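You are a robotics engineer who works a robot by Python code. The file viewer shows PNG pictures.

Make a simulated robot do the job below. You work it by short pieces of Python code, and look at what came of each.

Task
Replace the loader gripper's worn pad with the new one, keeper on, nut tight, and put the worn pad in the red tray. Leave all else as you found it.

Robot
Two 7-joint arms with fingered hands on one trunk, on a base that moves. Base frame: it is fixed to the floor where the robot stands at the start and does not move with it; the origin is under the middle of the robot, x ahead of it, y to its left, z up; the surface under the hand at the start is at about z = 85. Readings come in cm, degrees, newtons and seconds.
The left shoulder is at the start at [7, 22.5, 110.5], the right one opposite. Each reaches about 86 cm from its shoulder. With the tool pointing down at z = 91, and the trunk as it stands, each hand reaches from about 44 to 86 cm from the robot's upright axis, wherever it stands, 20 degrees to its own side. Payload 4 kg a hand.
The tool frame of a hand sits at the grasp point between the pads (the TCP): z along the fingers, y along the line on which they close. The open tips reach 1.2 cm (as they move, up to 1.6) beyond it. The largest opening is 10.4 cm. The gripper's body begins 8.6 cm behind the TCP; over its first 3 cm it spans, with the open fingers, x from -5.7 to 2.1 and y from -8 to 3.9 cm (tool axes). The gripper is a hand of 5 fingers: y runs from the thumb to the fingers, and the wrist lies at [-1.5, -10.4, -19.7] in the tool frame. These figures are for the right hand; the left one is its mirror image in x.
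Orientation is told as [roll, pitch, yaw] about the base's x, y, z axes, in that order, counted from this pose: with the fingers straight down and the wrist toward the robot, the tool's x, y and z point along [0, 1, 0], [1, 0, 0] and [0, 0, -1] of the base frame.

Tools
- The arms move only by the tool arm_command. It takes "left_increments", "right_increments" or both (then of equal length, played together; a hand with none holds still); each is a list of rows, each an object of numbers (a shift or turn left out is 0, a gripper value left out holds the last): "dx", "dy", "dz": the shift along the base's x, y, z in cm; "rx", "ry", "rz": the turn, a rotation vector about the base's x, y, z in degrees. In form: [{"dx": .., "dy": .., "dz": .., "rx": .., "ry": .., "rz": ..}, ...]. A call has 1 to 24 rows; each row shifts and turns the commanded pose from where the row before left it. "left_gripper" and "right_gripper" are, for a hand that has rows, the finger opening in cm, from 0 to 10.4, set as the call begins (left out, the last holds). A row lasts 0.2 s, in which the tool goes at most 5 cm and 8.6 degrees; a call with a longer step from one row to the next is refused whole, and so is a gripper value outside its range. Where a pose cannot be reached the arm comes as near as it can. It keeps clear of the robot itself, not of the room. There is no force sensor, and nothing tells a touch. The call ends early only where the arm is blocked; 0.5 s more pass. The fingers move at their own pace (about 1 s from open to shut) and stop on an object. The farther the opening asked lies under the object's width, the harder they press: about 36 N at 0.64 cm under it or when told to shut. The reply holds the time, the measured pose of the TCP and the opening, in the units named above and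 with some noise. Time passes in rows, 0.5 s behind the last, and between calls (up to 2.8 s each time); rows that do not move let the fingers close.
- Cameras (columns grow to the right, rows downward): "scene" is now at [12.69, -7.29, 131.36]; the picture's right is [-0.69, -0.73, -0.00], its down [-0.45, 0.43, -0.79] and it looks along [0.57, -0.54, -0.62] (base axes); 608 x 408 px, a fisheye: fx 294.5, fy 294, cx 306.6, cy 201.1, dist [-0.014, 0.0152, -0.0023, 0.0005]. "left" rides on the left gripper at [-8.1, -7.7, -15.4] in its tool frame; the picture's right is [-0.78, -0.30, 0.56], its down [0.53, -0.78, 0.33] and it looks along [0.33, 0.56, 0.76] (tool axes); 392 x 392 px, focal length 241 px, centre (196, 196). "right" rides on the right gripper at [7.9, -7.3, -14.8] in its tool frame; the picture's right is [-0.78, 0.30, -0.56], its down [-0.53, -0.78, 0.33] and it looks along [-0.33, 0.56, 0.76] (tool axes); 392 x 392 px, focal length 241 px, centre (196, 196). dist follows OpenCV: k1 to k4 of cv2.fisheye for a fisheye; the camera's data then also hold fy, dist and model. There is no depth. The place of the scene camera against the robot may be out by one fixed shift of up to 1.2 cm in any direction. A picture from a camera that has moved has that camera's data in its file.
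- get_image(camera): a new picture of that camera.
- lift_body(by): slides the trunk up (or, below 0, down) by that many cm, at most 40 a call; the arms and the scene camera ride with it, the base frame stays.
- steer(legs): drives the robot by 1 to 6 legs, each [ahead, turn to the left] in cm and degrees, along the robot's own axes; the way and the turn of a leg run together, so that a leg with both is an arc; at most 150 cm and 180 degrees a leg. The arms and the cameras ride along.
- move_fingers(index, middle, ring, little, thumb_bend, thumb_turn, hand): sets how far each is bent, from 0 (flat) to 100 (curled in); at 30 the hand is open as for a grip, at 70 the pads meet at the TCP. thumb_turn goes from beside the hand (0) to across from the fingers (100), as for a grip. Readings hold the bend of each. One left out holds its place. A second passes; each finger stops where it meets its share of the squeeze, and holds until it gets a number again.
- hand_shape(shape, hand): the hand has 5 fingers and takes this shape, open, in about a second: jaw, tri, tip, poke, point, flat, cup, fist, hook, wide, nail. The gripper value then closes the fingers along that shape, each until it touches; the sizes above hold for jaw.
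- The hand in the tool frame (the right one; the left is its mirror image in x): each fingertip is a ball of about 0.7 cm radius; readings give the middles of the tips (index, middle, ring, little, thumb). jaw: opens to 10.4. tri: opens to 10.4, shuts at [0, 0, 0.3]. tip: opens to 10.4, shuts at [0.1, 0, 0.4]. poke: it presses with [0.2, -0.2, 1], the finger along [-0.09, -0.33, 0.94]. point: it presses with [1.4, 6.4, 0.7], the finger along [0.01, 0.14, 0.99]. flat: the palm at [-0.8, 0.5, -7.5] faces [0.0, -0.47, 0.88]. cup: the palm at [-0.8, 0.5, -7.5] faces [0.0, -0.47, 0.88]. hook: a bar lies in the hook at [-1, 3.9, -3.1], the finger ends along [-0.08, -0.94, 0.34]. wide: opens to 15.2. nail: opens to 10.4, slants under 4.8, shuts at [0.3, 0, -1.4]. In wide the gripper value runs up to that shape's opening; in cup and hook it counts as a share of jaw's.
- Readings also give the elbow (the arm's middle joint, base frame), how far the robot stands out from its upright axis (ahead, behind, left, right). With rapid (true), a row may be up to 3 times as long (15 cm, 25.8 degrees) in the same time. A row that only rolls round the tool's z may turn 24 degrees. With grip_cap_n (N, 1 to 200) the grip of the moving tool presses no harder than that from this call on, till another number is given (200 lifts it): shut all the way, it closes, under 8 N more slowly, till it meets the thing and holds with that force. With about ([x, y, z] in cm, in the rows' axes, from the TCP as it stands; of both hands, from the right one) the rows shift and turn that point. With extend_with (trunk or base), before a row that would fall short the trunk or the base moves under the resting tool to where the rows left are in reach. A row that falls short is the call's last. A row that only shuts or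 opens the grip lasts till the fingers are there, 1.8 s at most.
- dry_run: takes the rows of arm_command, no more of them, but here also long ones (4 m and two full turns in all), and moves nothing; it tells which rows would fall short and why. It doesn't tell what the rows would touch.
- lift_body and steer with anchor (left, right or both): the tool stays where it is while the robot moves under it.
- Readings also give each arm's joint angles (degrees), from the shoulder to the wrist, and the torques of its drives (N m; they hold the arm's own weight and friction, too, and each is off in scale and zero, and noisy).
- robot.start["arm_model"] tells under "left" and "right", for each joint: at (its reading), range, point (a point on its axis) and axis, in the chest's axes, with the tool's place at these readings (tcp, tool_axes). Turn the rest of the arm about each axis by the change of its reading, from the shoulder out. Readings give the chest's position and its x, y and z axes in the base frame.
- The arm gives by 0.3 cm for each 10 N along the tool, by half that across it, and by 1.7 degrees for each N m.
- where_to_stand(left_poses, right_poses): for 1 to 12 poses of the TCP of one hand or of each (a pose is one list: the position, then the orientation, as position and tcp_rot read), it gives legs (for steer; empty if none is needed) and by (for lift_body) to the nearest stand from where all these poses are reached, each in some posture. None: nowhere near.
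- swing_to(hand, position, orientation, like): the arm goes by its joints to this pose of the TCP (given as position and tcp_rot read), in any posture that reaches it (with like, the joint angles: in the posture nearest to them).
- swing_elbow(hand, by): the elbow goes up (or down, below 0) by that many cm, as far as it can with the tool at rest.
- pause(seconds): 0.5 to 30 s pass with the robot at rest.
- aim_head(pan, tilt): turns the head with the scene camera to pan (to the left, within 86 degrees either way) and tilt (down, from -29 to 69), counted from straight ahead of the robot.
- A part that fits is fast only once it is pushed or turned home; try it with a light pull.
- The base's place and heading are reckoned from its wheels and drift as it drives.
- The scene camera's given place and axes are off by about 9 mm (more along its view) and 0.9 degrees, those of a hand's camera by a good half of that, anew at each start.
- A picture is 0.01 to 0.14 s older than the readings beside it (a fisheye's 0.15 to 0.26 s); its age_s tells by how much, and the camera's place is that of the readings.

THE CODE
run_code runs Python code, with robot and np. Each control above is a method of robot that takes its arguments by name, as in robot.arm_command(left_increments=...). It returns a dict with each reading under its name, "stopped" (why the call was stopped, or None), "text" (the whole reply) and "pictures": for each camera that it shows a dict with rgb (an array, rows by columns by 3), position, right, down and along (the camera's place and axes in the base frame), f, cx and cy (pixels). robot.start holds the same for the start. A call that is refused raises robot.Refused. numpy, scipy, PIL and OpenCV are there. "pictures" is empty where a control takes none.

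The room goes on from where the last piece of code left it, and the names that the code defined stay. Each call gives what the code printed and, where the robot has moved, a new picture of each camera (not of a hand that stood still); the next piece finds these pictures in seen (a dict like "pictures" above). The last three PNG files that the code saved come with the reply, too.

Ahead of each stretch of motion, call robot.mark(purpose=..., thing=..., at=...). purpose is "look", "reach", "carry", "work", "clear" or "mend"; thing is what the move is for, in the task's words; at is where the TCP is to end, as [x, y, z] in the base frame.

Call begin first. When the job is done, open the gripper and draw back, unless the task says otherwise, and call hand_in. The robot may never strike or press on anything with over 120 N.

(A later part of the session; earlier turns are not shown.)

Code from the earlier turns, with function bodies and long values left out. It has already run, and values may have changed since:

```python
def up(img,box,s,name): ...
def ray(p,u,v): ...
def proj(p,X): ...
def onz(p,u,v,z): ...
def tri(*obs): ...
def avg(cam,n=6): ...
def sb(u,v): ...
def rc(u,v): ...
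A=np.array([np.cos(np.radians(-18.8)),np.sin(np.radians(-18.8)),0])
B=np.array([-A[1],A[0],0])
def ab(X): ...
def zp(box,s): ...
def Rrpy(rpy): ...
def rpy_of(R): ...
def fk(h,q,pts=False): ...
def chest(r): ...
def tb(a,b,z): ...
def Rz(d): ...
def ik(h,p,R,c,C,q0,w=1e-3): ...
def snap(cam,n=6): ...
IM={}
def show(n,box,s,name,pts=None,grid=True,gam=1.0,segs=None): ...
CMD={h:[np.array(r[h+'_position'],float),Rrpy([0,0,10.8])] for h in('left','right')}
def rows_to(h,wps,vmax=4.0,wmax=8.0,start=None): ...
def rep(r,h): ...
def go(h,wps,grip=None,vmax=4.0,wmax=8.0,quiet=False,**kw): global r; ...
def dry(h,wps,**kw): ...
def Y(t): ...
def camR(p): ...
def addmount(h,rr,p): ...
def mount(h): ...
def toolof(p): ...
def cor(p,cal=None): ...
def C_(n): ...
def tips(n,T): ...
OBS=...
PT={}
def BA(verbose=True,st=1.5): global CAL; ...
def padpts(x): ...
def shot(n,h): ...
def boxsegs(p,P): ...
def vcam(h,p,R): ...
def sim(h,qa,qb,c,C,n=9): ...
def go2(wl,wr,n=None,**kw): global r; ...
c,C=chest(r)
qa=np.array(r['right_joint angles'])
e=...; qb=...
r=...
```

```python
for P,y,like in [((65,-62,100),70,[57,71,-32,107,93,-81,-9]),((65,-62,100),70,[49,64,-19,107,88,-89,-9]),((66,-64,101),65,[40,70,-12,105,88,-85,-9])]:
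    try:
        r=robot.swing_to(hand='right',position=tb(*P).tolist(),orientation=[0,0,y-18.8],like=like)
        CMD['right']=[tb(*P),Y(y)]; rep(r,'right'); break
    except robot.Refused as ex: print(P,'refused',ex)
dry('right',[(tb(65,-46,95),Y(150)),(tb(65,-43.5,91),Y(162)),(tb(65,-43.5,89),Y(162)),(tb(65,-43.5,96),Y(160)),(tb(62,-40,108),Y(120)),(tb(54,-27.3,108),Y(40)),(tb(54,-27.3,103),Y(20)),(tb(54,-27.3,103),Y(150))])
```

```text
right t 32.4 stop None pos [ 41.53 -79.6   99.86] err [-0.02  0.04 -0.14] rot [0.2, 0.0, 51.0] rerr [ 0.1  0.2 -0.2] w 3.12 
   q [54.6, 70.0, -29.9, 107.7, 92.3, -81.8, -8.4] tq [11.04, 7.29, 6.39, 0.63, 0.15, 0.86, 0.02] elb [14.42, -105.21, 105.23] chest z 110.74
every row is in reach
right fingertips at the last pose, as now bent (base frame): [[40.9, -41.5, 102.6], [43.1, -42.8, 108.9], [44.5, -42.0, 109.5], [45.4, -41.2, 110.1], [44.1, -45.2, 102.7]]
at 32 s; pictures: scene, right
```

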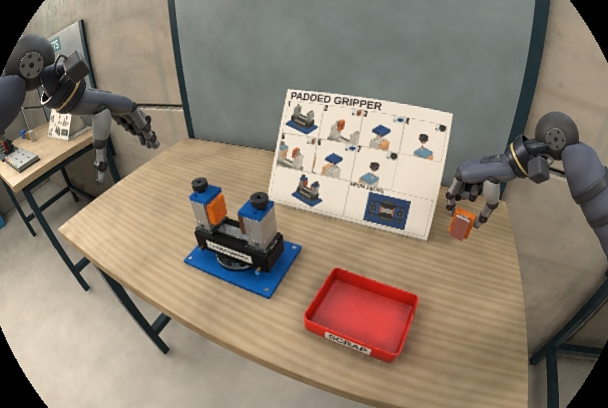

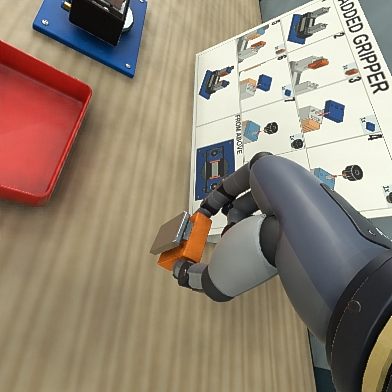

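```python
shot('R7','right');shot('S4','scene');shot('L4','left')
show('R7',(0,0,290,220),5,'a.png');show('L4',(215,0,392,260),5,'b.png',gam=.8);show('S4',(175,165,430,370),6,'c.png',gam=.8)
```

```text
at 32 s; pictures: a.png, b.png, c.png
```

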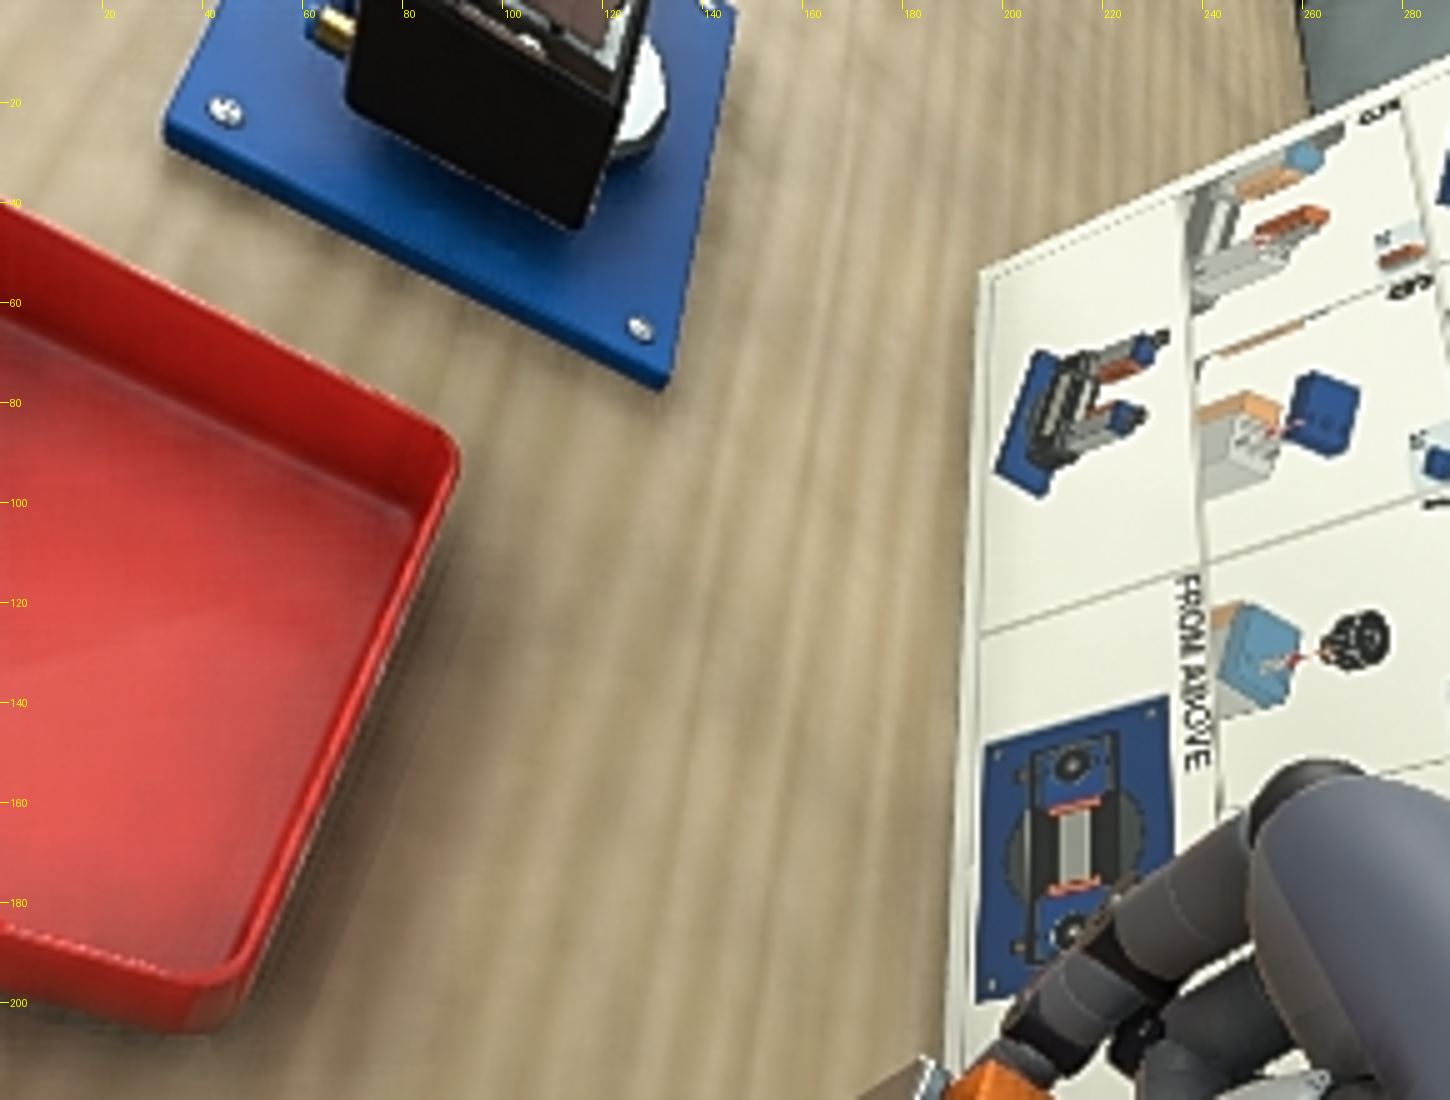

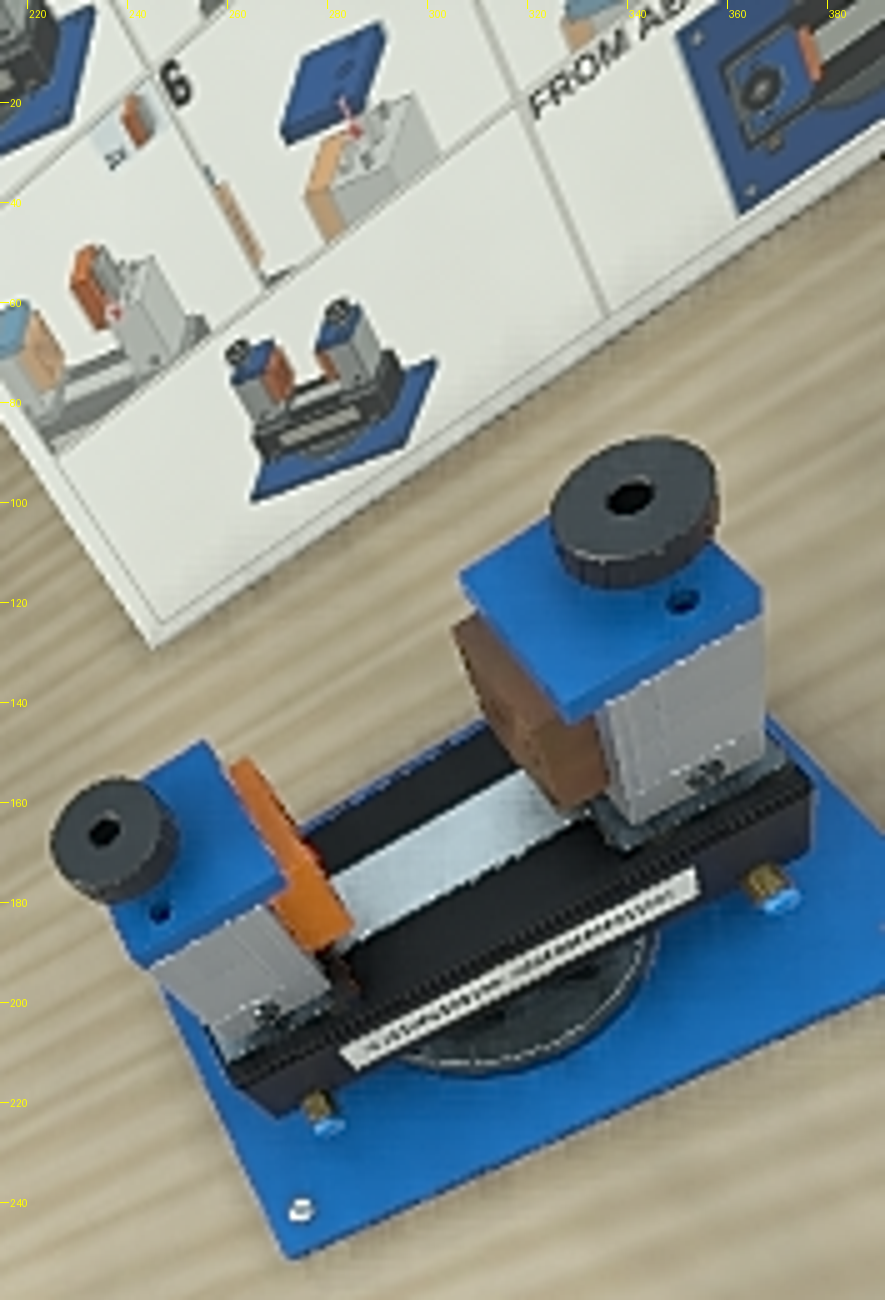

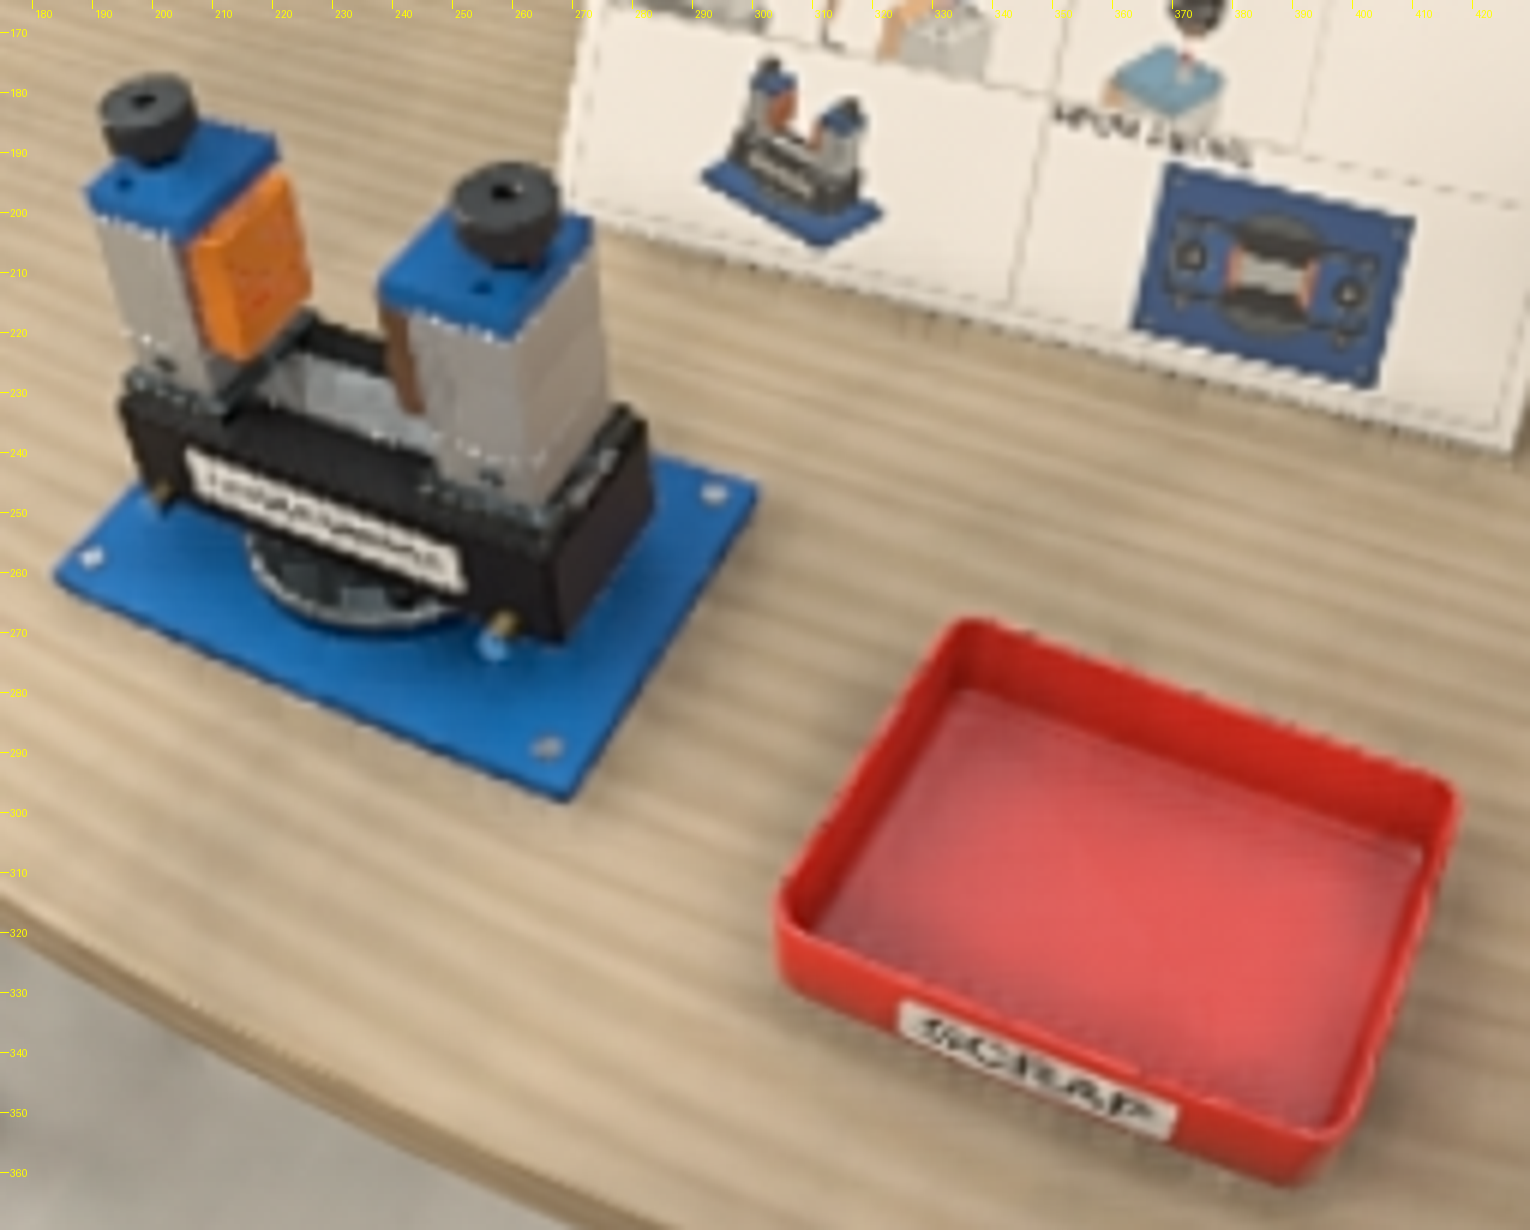

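```python
def add(n,x0,y0,s,**kw):
    for k,(X,Yv) in kw.items(): OBS.setdefault(k,{})[n]=(x0+(X+.5)/s-.5,y0+(Yv+.5)/s-.5)
add('R7',0,0,5,sFR=(225,111),sBR=(640,328),cBL=(979,271),bTL=(1168,695),bBL=(986,745),bBR=(977,1001),g4=(981,634),g5=(1203,564))
add('L4',215,0,5,bTL=(676,34),bBL=(739,215),cBL=(154,647),nR=(630,497),nL=(105,831),pR=(683,601),pL=(160,914),sFL=(301,1210),g4=(608,315),g5=(521,102))
add('S4',175,165,6,nR=(505,191),nL=(144,100),pR=(482,288),pL=(125,184),sFL=(92,557),sFR=(547,747),sBR=(713,493),bTL=(1167,163),bTR=(1416,218),bBR=(1376,390),bBL=(1131,327),cBR=(1512,451),g4=(1010,303),g5=(1048,94))
add('L2',0,0,1,sFR=(233.4,299.4),sBR=(238.3,236.3),nR=(175.3,253),cBL=(192.7,183.6)); add('L2',240,0,6,g4=(190,1034),g5=(124,826))
add('R4',125,180,9,foot=(552,80));add('R6',125,180,9,foot=(799,65))
add('R3',30,0,5,g4=(93,315),g5=(289,152));add('R2',20,0,6,g4=(316,455),g5=(467,296))
BA()
z=zp((175,165),6);z7=zp((0,0),5)
X,e=tri((C_('S4'),*z(965,620)),(C_('R7'),*z7(458,450)));print(ab(X),e)
for uv in [(965,620),(1458,790),(1345,1135),(778,912)]: print(ab(onz(C_('S4'),*z(*uv),X[2])))
print('fix yaw',np.degrees(np.arctan2(*(ab(PT['sBR'])-ab(PT['sFR']))[[1,0]])),np.degrees(np.arctan2(*(PT['nL']-PT['nR'])[[1,0]]))+18.8-90,np.degrees(np.arctan2(*(PT['sFL']-PT['sFR'])[[1,0]]))+18.8-90)
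```

```text
scene [-0.19  0.43  0.76 -0.52  0.04  1.3 ] [0.26 0.26 0.17 0.26 0.23 0.14]
left [-0.05  0.23 -0.11  0.03  0.44 -0.04] [0.1  0.1  0.13 0.17 0.19 0.11]
right [ 0.25  0.15 -1.97  0.12 -0.18 -0.05] [0.08 0.09 0.14 0.16 0.15 0.13]
rms 0.19 [('tip', 'R2', [0.0, 1.1]), ('tip', 'R2', [-0.7, 0.8]), ('tip', 'R3', [1.2, -0.0]), ('tip', 'R3', [-1.1, 0.0]), ('tip', 'L2', [0.2, -0.9])]
{'bTL': [77.3, -41.8, 92.4], 'bTR': [77.1, -51.9, 92.4], 'bBR': [73.7, -51.8, 86.5], 'bBL': [73.9, -41.8, 86.5], 'cTR': [88.1, -57.9, 111.5], 'cTL': [88.5, -16.1, 111.6], 'cBR': [73.1, -57.7, 85.6], 'foot': [92.9, -57.8, 84.4], 'g1': [82.4, -46.9, 101.3], 'g2': [82.2, -57.0, 101.4], 'g3': [77.8, -56.8, 93.5], 'sFR': [47.5, -29.8, 86.0], 'sBR': [60.0, -30.0, 86.0], 'cBL': [73.8, -15.8, 85.6], 'g4': [73.9, -36.7, 86.2], 'g5': [78.1, -36.8, 93.6], 'nR': [53.9, -27.1, 102.6], 'nL': [54.1, -13.2, 102.6], 'pR': [52.2, -27.1, 100.4], 'pL': [52.4, -13.1, 100.4], 'sFL': [47.8, -10.4, 85.9]}
[ 55.5 -40.9  88.6] [0.03, 0.03]
[ 55.4 -40.9  88.6]
[ 53.9 -57.2  88.6]
[ 41.7 -56.2  88.6]
[ 43.3 -39.7  88.6]
fix yaw -0.9166542563852846 -0.7114621660254841 -0.7654528621281571
at 32 s; pictures: none, as the robot has not moved
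```

```python
z5=toolof(IM['R5'])[0][2]; print(z5)
robot.mark(purpose='carry',thing='new pad',at=tb(64.5,-43.5,z5).round(1).tolist())
go('right',[(tb(64.5,-47,95),Y(148)),(tb(64.5,-43.5,91),Y(162),3),(tb(64.5,-43.5,z5+0.5),Y(162),2)])
shot('R8','right');print(toolof(IM['R8'])[0],ab(toolof(IM['R8'])[0]))
show('R8',(125,180,235,305),9,'a.png',gam=.8)
```

```text
88.99231821111354
right t 35.8 stop None pos [ 47.09 -61.8   89.48] err [ 0.05  0.17 -0.01] rot [0.1, -0.1, 143.2] rerr [-0.   0.1  0. ] w 3.1 
   q [77.3, 23.0, -61.9, 51.3, 103.3, -109.3, -99.3] tq [21.11, 1.35, 4.92, 2.51, 0.61, -0.06, 0.03] elb [29.94, -82.65, 104.52] chest z 110.53
[ 47.14126992 -61.7858988   89.38922929] [ 64.5 -43.3  89.4]
at 36 s; pictures: scene, right, a.png
```

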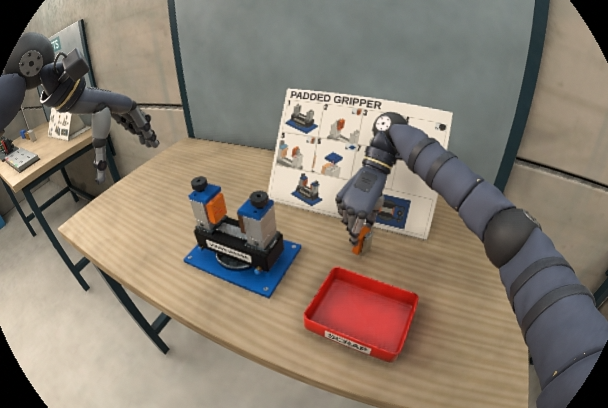

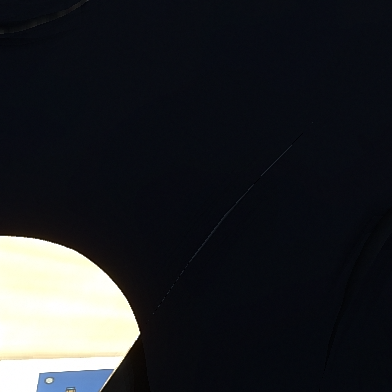

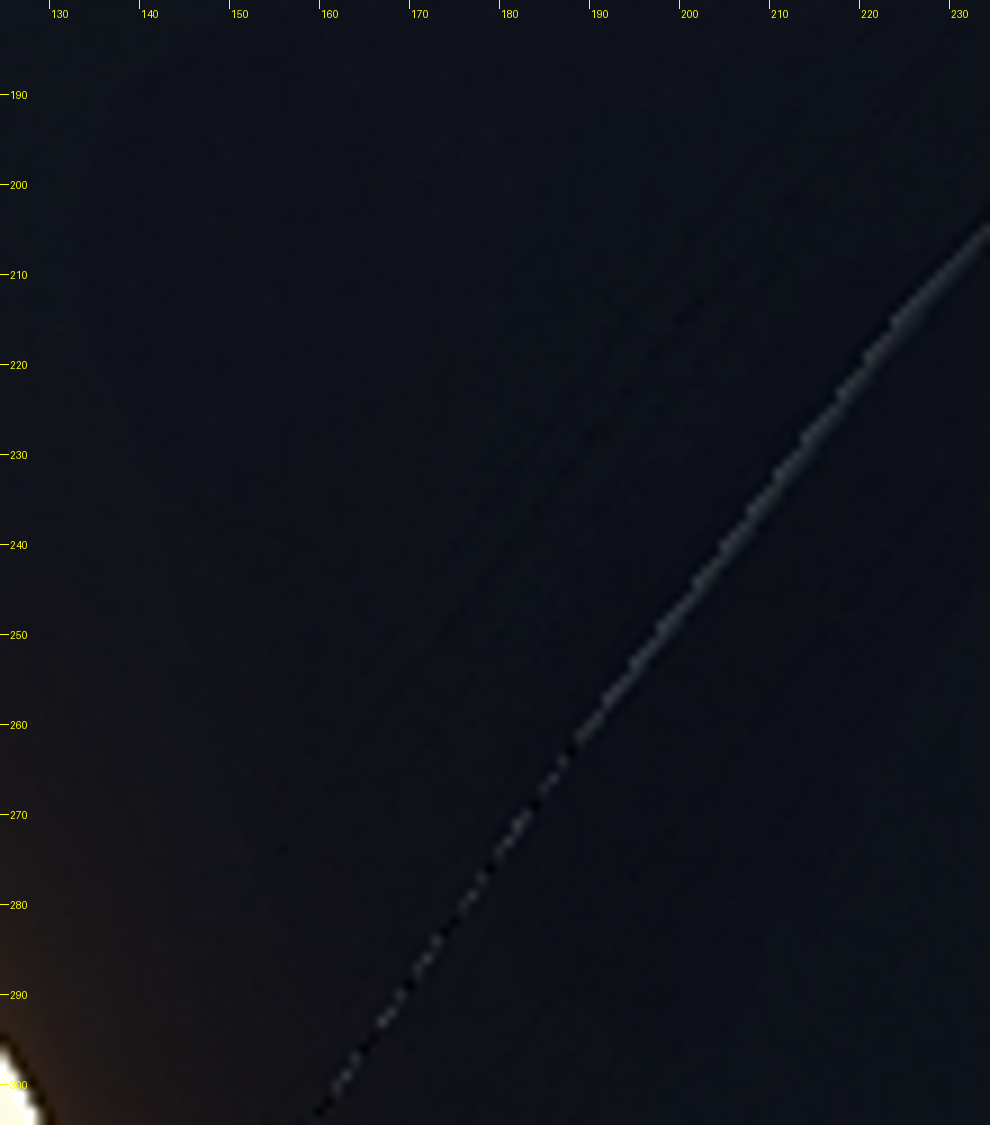

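```python
go('right',[(tb(64.5,-43.5,z5-0.03),Y(162),2)])
robot.mark(purpose='clear',thing='new pad',at=tb(64,-43.5,96).round(1).tolist())
go('right',[(None,None,1)],grip=6.2,quiet=True); print(r['right_gripper_width'])
go('right',[(tb(64.5,-43.5,93),Y(162),2),(tb(62,-42,101),Y(135)),(tb(57,-35,109),Y(70))])
shot('R9','right');shot('S5','scene')
show('S5',(335,205,395,270),14,'a.png',gam=.8)
```

```text
right t 36.5 stop None pos [ 47.17 -61.97  89.03] err [ 0.13 -0.    0.07] rot [0.1, -0.1, 143.2] rerr [-0.   0.1  0. ] w 3.1 
   q [77.0, 22.9, -61.9, 50.9, 102.9, -109.1, -99.8] tq [20.95, 0.65, 4.56, 1.92, 0.58, -0.13, -0.01] elb [29.89, -82.83, 104.47] chest z 110.53
6.32
right t 41.7 stop None pos [ 42.72 -51.4  108.95] err [ 0.04  0.1  -0.05] rot [-0.1, -0.4, 51.2] rerr [ 0.2 -0.3 -0. ] w 6.34 
   q [97.4, 31.1, -67.1, 93.9, 83.5, -81.9, 23.1] tq [17.31, 0.55, 6.35, -0.73, -0.32, 0.82, -0.07] elb [29.11, -86.98, 114.83] chest z 110.22
at 42 s; pictures: scene, right, a.png
```

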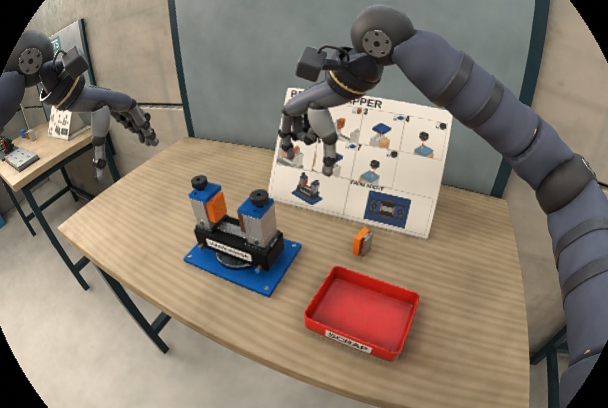

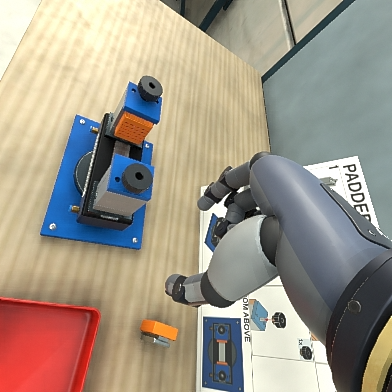

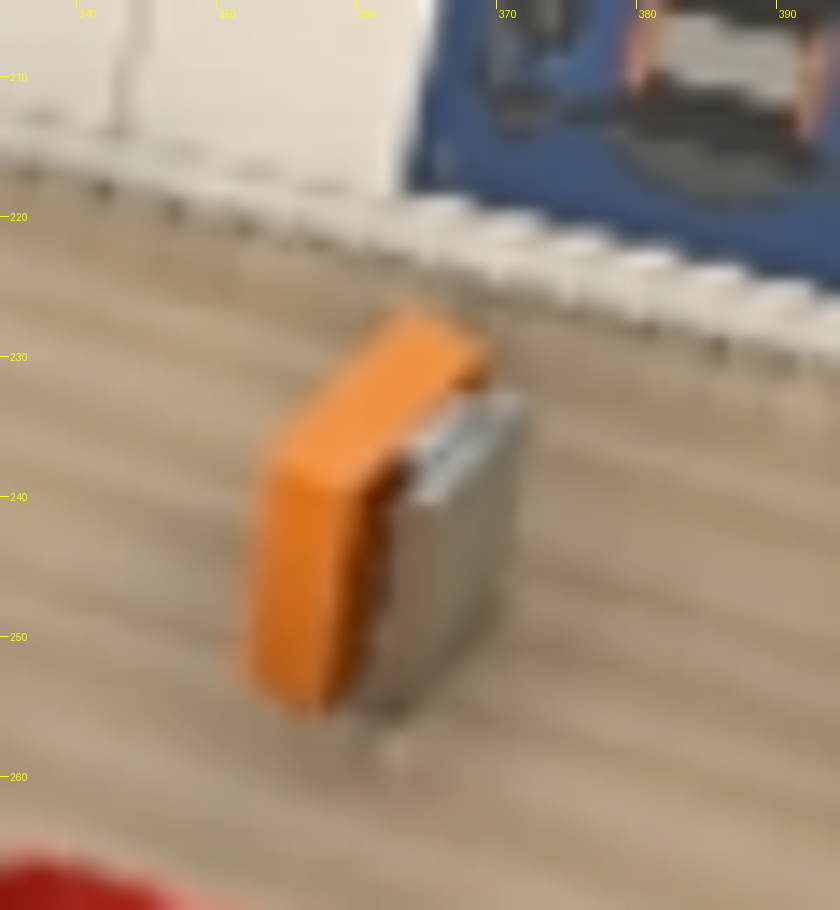

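```python
shot('L5','left')
show('R9',(35,65,175,255),7,'a.png',gam=.7);show('L5',(295,75,385,175),12,'b.png',gam=.7);show('R9',(125,295,260,392),9,'c.png',gam=.8)
```

```text
at 42 s; pictures: a.png, b.png, c.png
```

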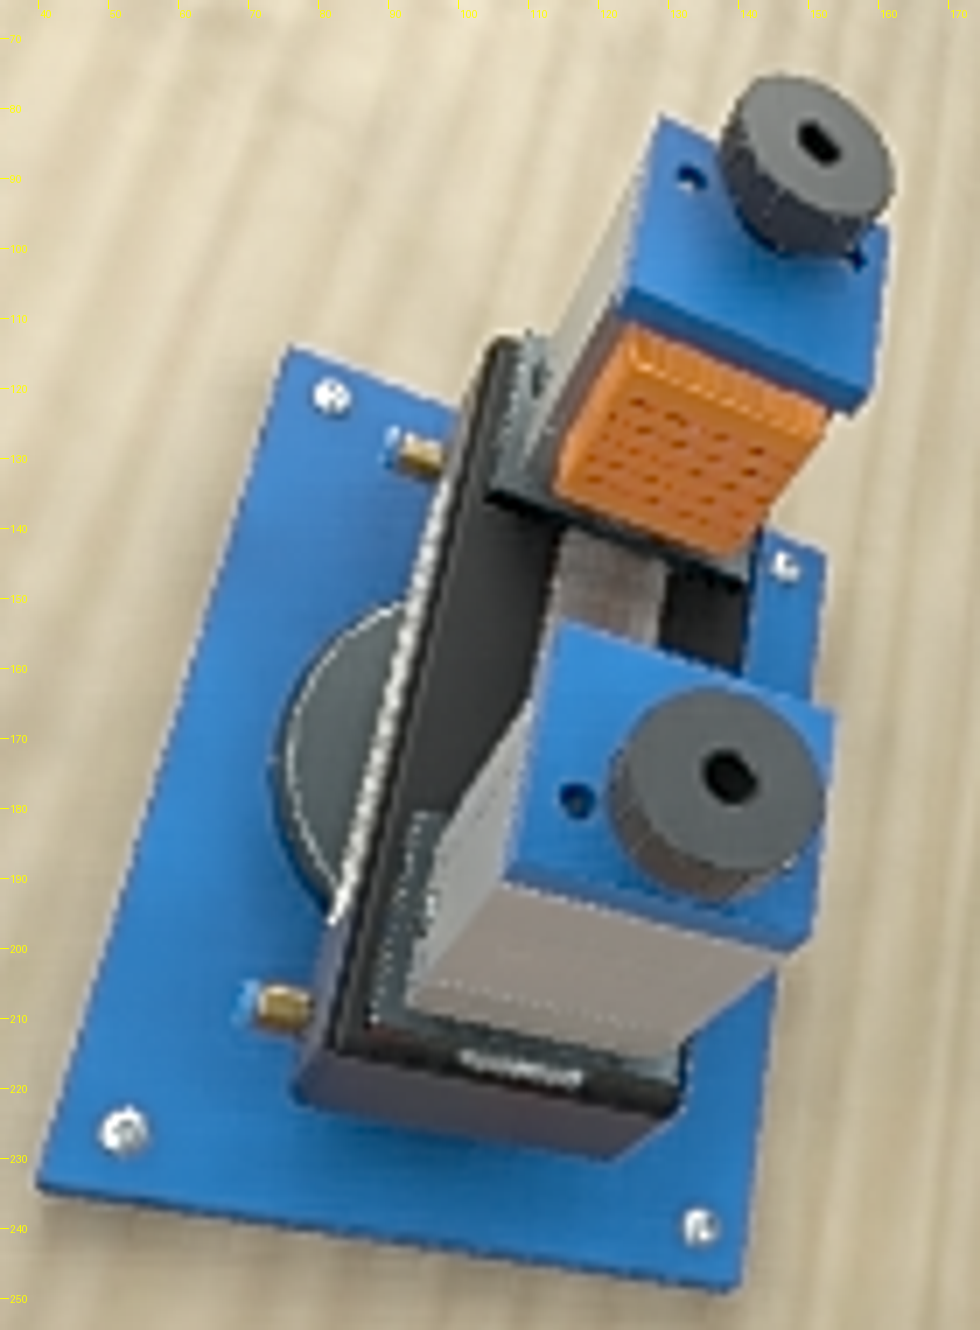

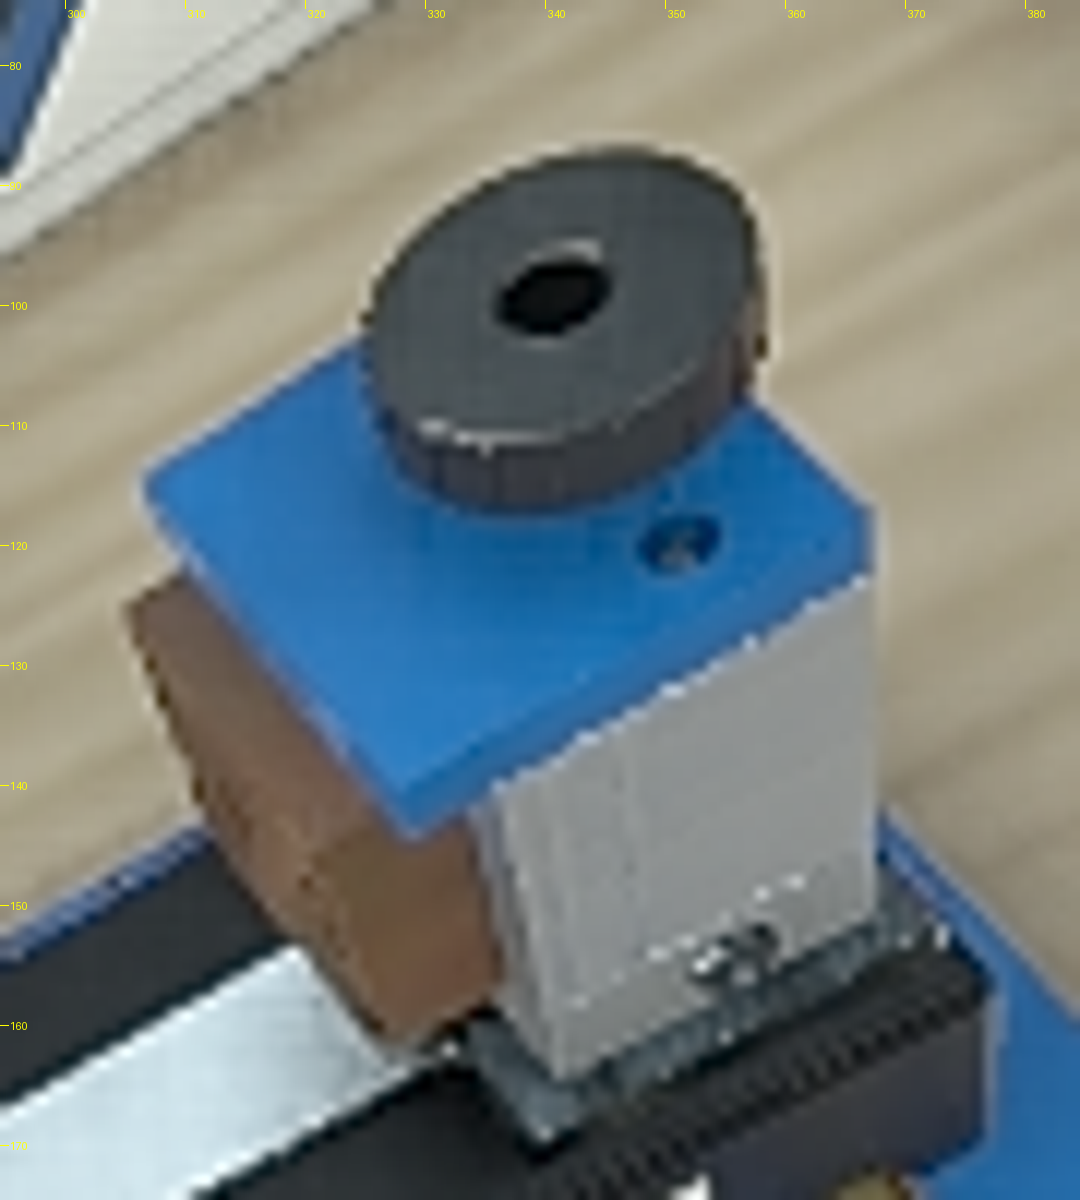

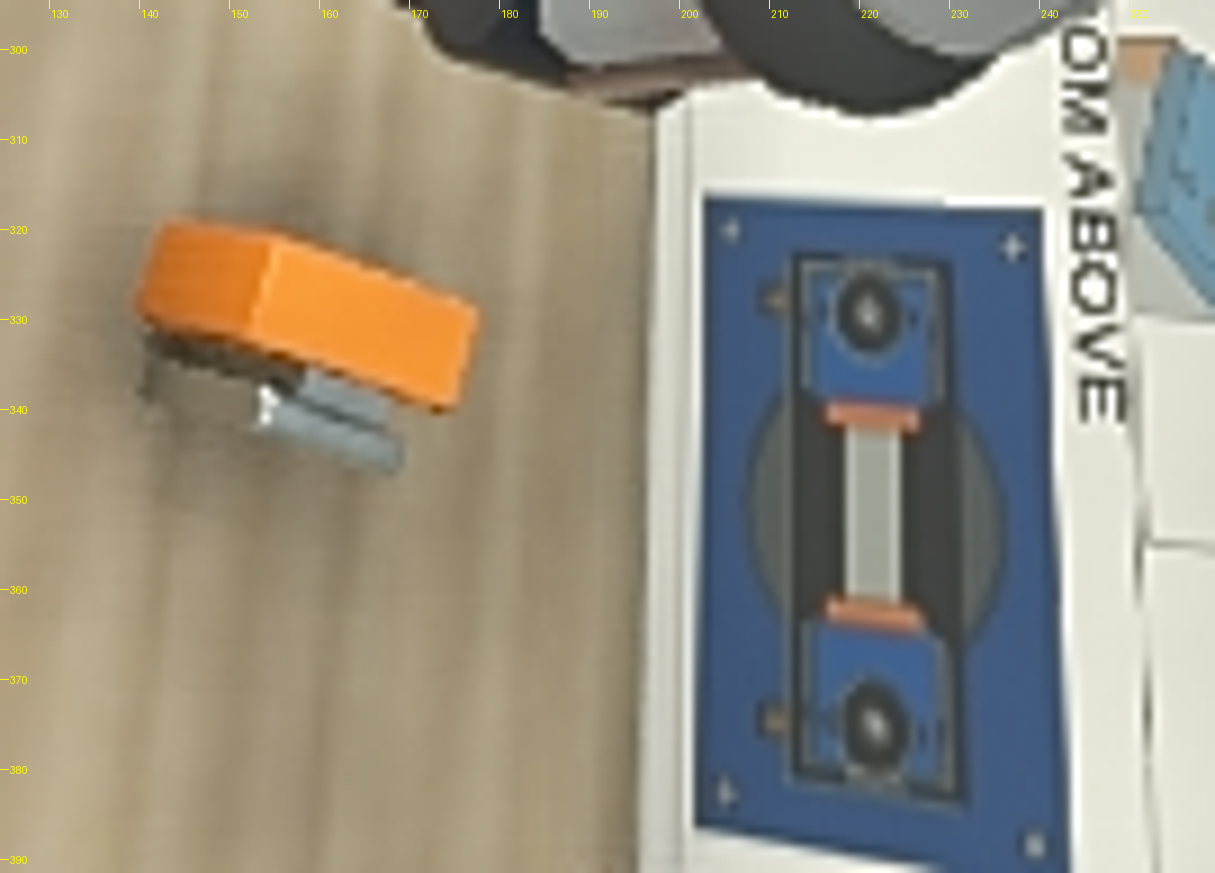

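```python
add('R9',35,65,7,nR=(730,777),nL=(819,143),pR=(576,801),pL=(691,178),sFL=(332,396),sFR=(124,1130),sBR=(700,1226),kFL=(559,619),kBL=(837,710),kBR=(812,932),kFR=(521,858))
add('L5',295,75,12,nR=(553,294),pR=(680,544),kFL=(407,800),kBL=(140,478),kFR=(873,510),fFRt=(868,574))
add('R9',35,65,7,fFRt=(505,880))
add('R9',125,295,9,bBL=(705,197),bTL=(1042,209),bBR=(694,828))
BA(False)
def ab2(X): return np.array([X@A,X@B,X[2]]).round(2)
for k in('nR','nL','pR','pL','kFL','kBL','kFR','fFRt'): print(k,ab2(PT[k]))
print(ab2(onz(C_('R9'),*OBS['kBR']['R9'],PT['kFL'][2])))
def circ(p,c,rad,n=40): return [proj(p,c+rad*np.array([np.cos(t),np.sin(t),0])) for t in np.linspace(0,2*np.pi,n)]
N=PT['nR']
show('R9',(100,145,165,215),14,'a.png',gam=.6,segs=[circ(C_('R9'),N,1.5),circ(C_('R9'),N-[0,0,1.2],1.5)])
show('L5',(295,75,385,175),12,'b.png',gam=.6,segs=[circ(C_('L5'),N,1.5),circ(C_('L5'),N-[0,0,1.2],1.5)])
show('S5',(230,180,285,235),18,'c.png',gam=.6,segs=[circ(C_('S5'),N,1.5),circ(C_('S5'),N-[0,0,1.2],1.5)])
```

```text
scene [-0.2   0.5   0.79 -0.41  0.08  1.3 ] [0.22 0.23 0.14 0.23 0.2  0.11]
left [-0.03  0.27 -0.12  0.11  0.4  -0.03] [0.09 0.09 0.13 0.15 0.17 0.1 ]
right [ 0.28  0.03 -2.07 -0.05 -0.2   0.03] [0.07 0.07 0.12 0.12 0.13 0.08]
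rms 0.18 [('tip', 'R2', [-0.4, 1.4]), ('tip', 'R3', [0.9, 0.3]), ('tip', 'R3', [-1.3, 0.1]), ('tip', 'L2', [-0.8, 0.4]), ('tip', 'L2', [-0.4, -1.3])]
nR [ 53.92 -27.16 102.65]
nL [ 54.08 -13.27 102.64]
pR [ 52.18 -27.15 100.47]
pL [ 52.37 -13.2  100.4 ]
kFL [ 51.37 -23.97 100.44]
kBL [ 56.42 -24.   100.53]
kFR [ 51.44 -28.44 100.53]
fFRt [ 51.47 -28.41  99.49]
[ 56.37 -28.41 100.44]
at 42 s; pictures: a.png, b.png, c.png
```

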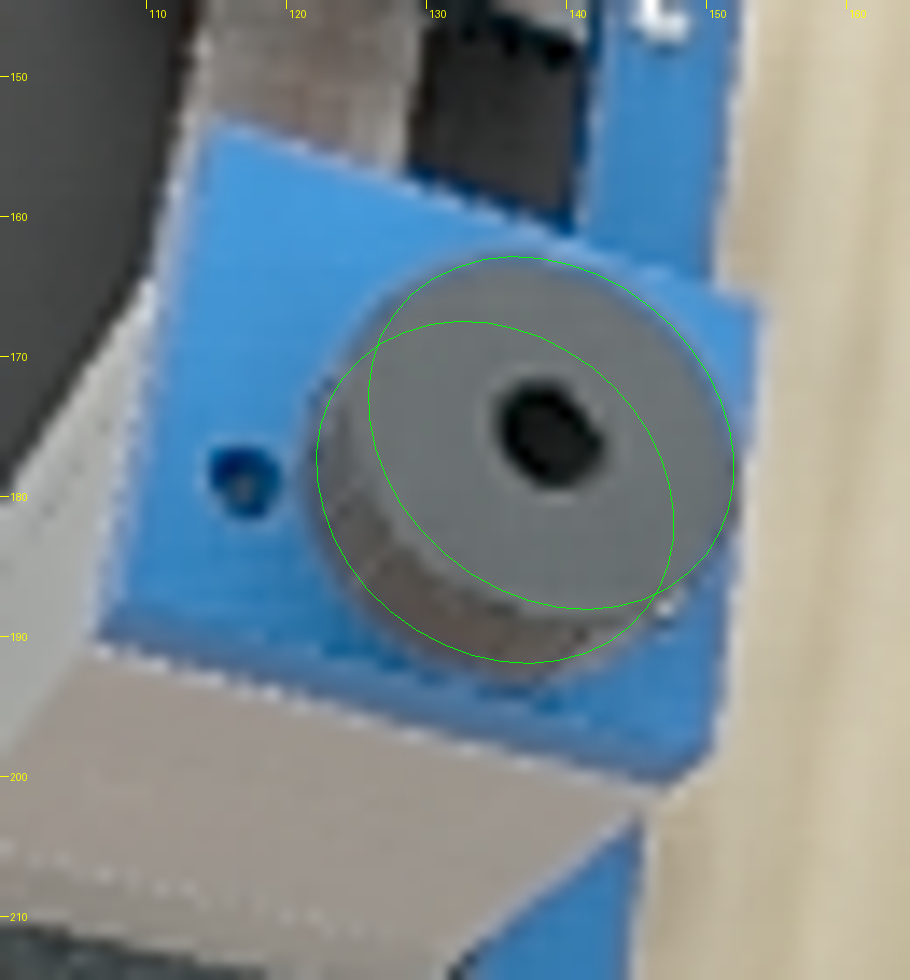

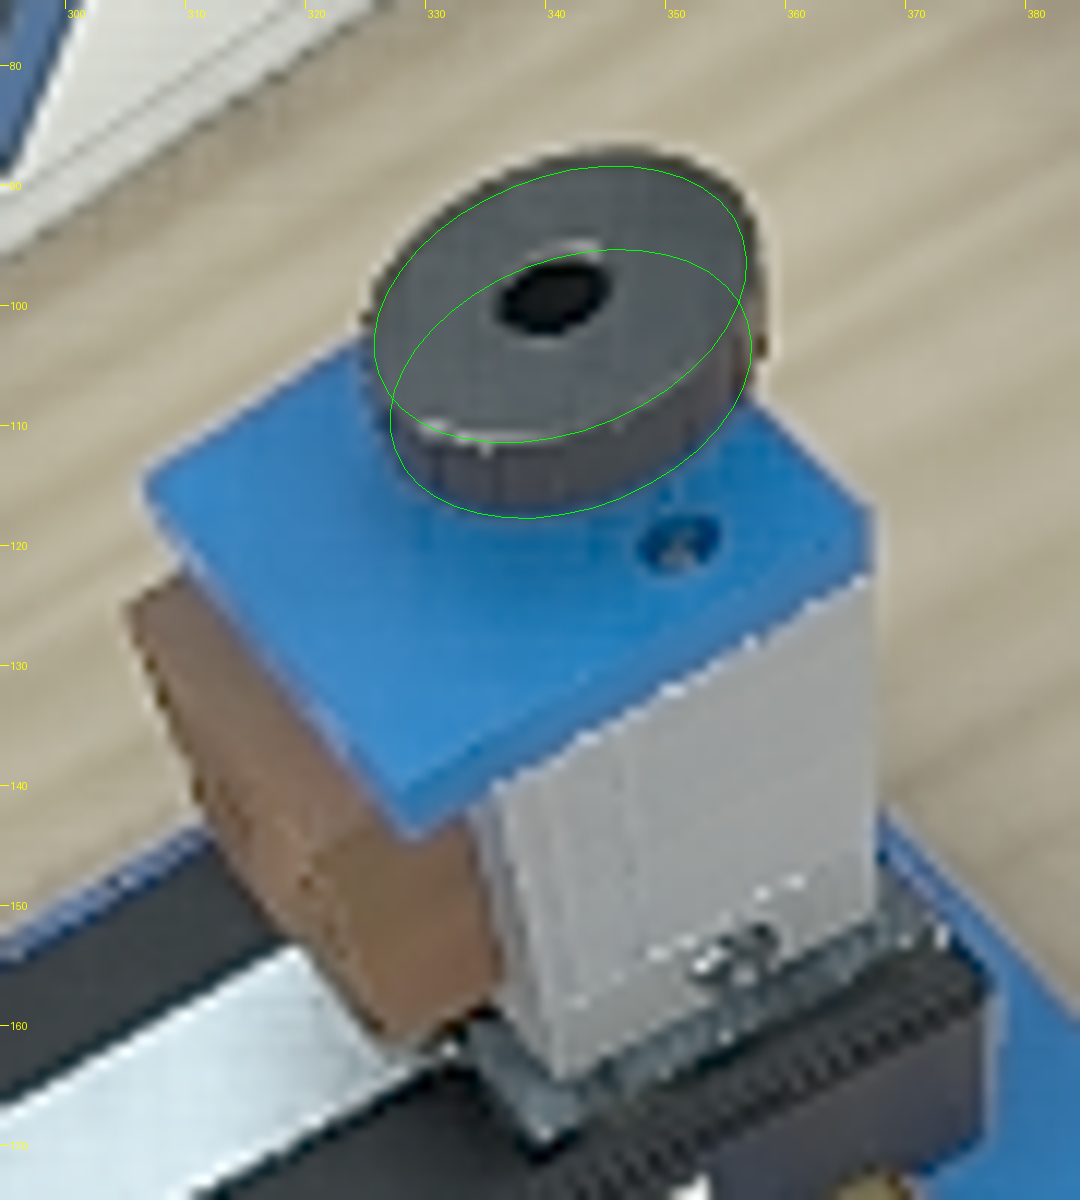

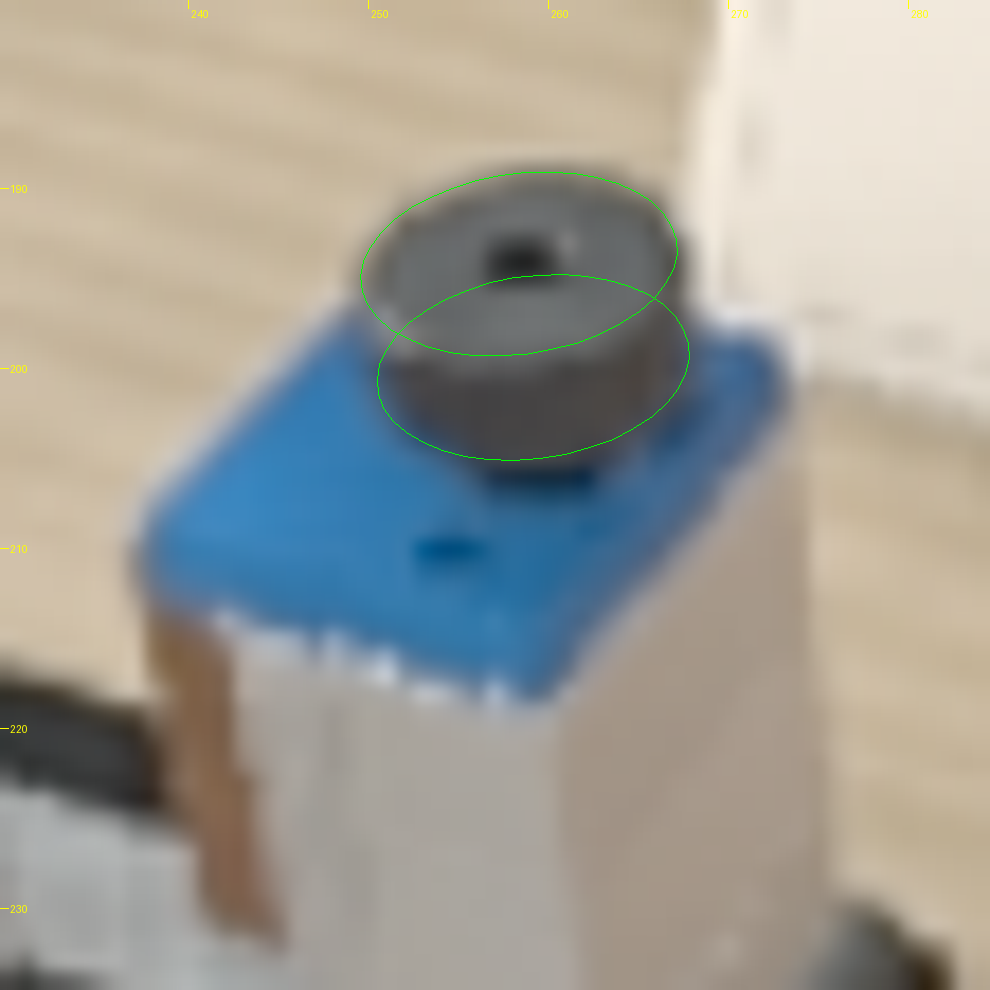

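```python
NUT=PT['nR'].copy()
def up_(p,dz): return np.array(p)+[0,0,dz]
dry('right',[(up_(NUT,3),Y(0)),(up_(NUT,-.3),Y(0)),(up_(NUT,-.3),Y(80)),(up_(NUT,-.3),Y(165))])
robot.mark(purpose='reach',thing='nut',at=up_(NUT,-.3).round(1).tolist())
r=robot.hand_shape(shape='tri',hand='right'); print(r['right_fingertips'])
go('right',[(up_(NUT,4.5),Y(20)),(up_(NUT,2.5),Y(5),2)],grip=5.4); print(r['right_fingertips'],r['right_bend'])
shot('R10','right')
show('R10',(125,180,245,305),9,'a.png',gam=.7,segs=[circ(C_('R10'),N,1.6),circ(C_('R10'),N,.4)])
```

```text
every row is in reach
right fingertips at the last pose, as now bent (base frame): [[39.2, -40.9, 102.0], [43.1, -42.5, 107.2], [44.3, -41.3, 107.9], [45.0, -40.5, 108.6], [45.6, -45.2, 102.1]]
[[0.87, 5.81, 0.29], [-0.97, 5.39, 0.42], [-2.47, -0.67, -5.53], [-3.61, -0.79, -6.22], [-0.02, -5.86, 0.21]]
right t 44.9 stop None pos [ 42.27 -42.88 105.12] err [-0.02  0.21 -0.03] rot [0.3, -0.1, -13.9] rerr [ 0.3 -0.2 -0.1] w 5.41 
   q [107.8, 5.6, -87.4, 81.7, 69.8, -102.5, 95.8] tq [17.85, 1.55, 6.01, -2.08, -0.88, -0.06, -0.04] elb [28.9, -72.74, 120.59] chest z 110.56
[[0.87, 3.4, 0.42], [-0.83, 3.39, 0.4], [-2.47, -0.67, -5.53], [-3.61, -0.77, -6.1], [0.01, -3.33, 0.36]] [49.0, 49.0, 95.0, 96.0, 49.0, 100.0]
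at 45 s; pictures: scene, right, a.png
```

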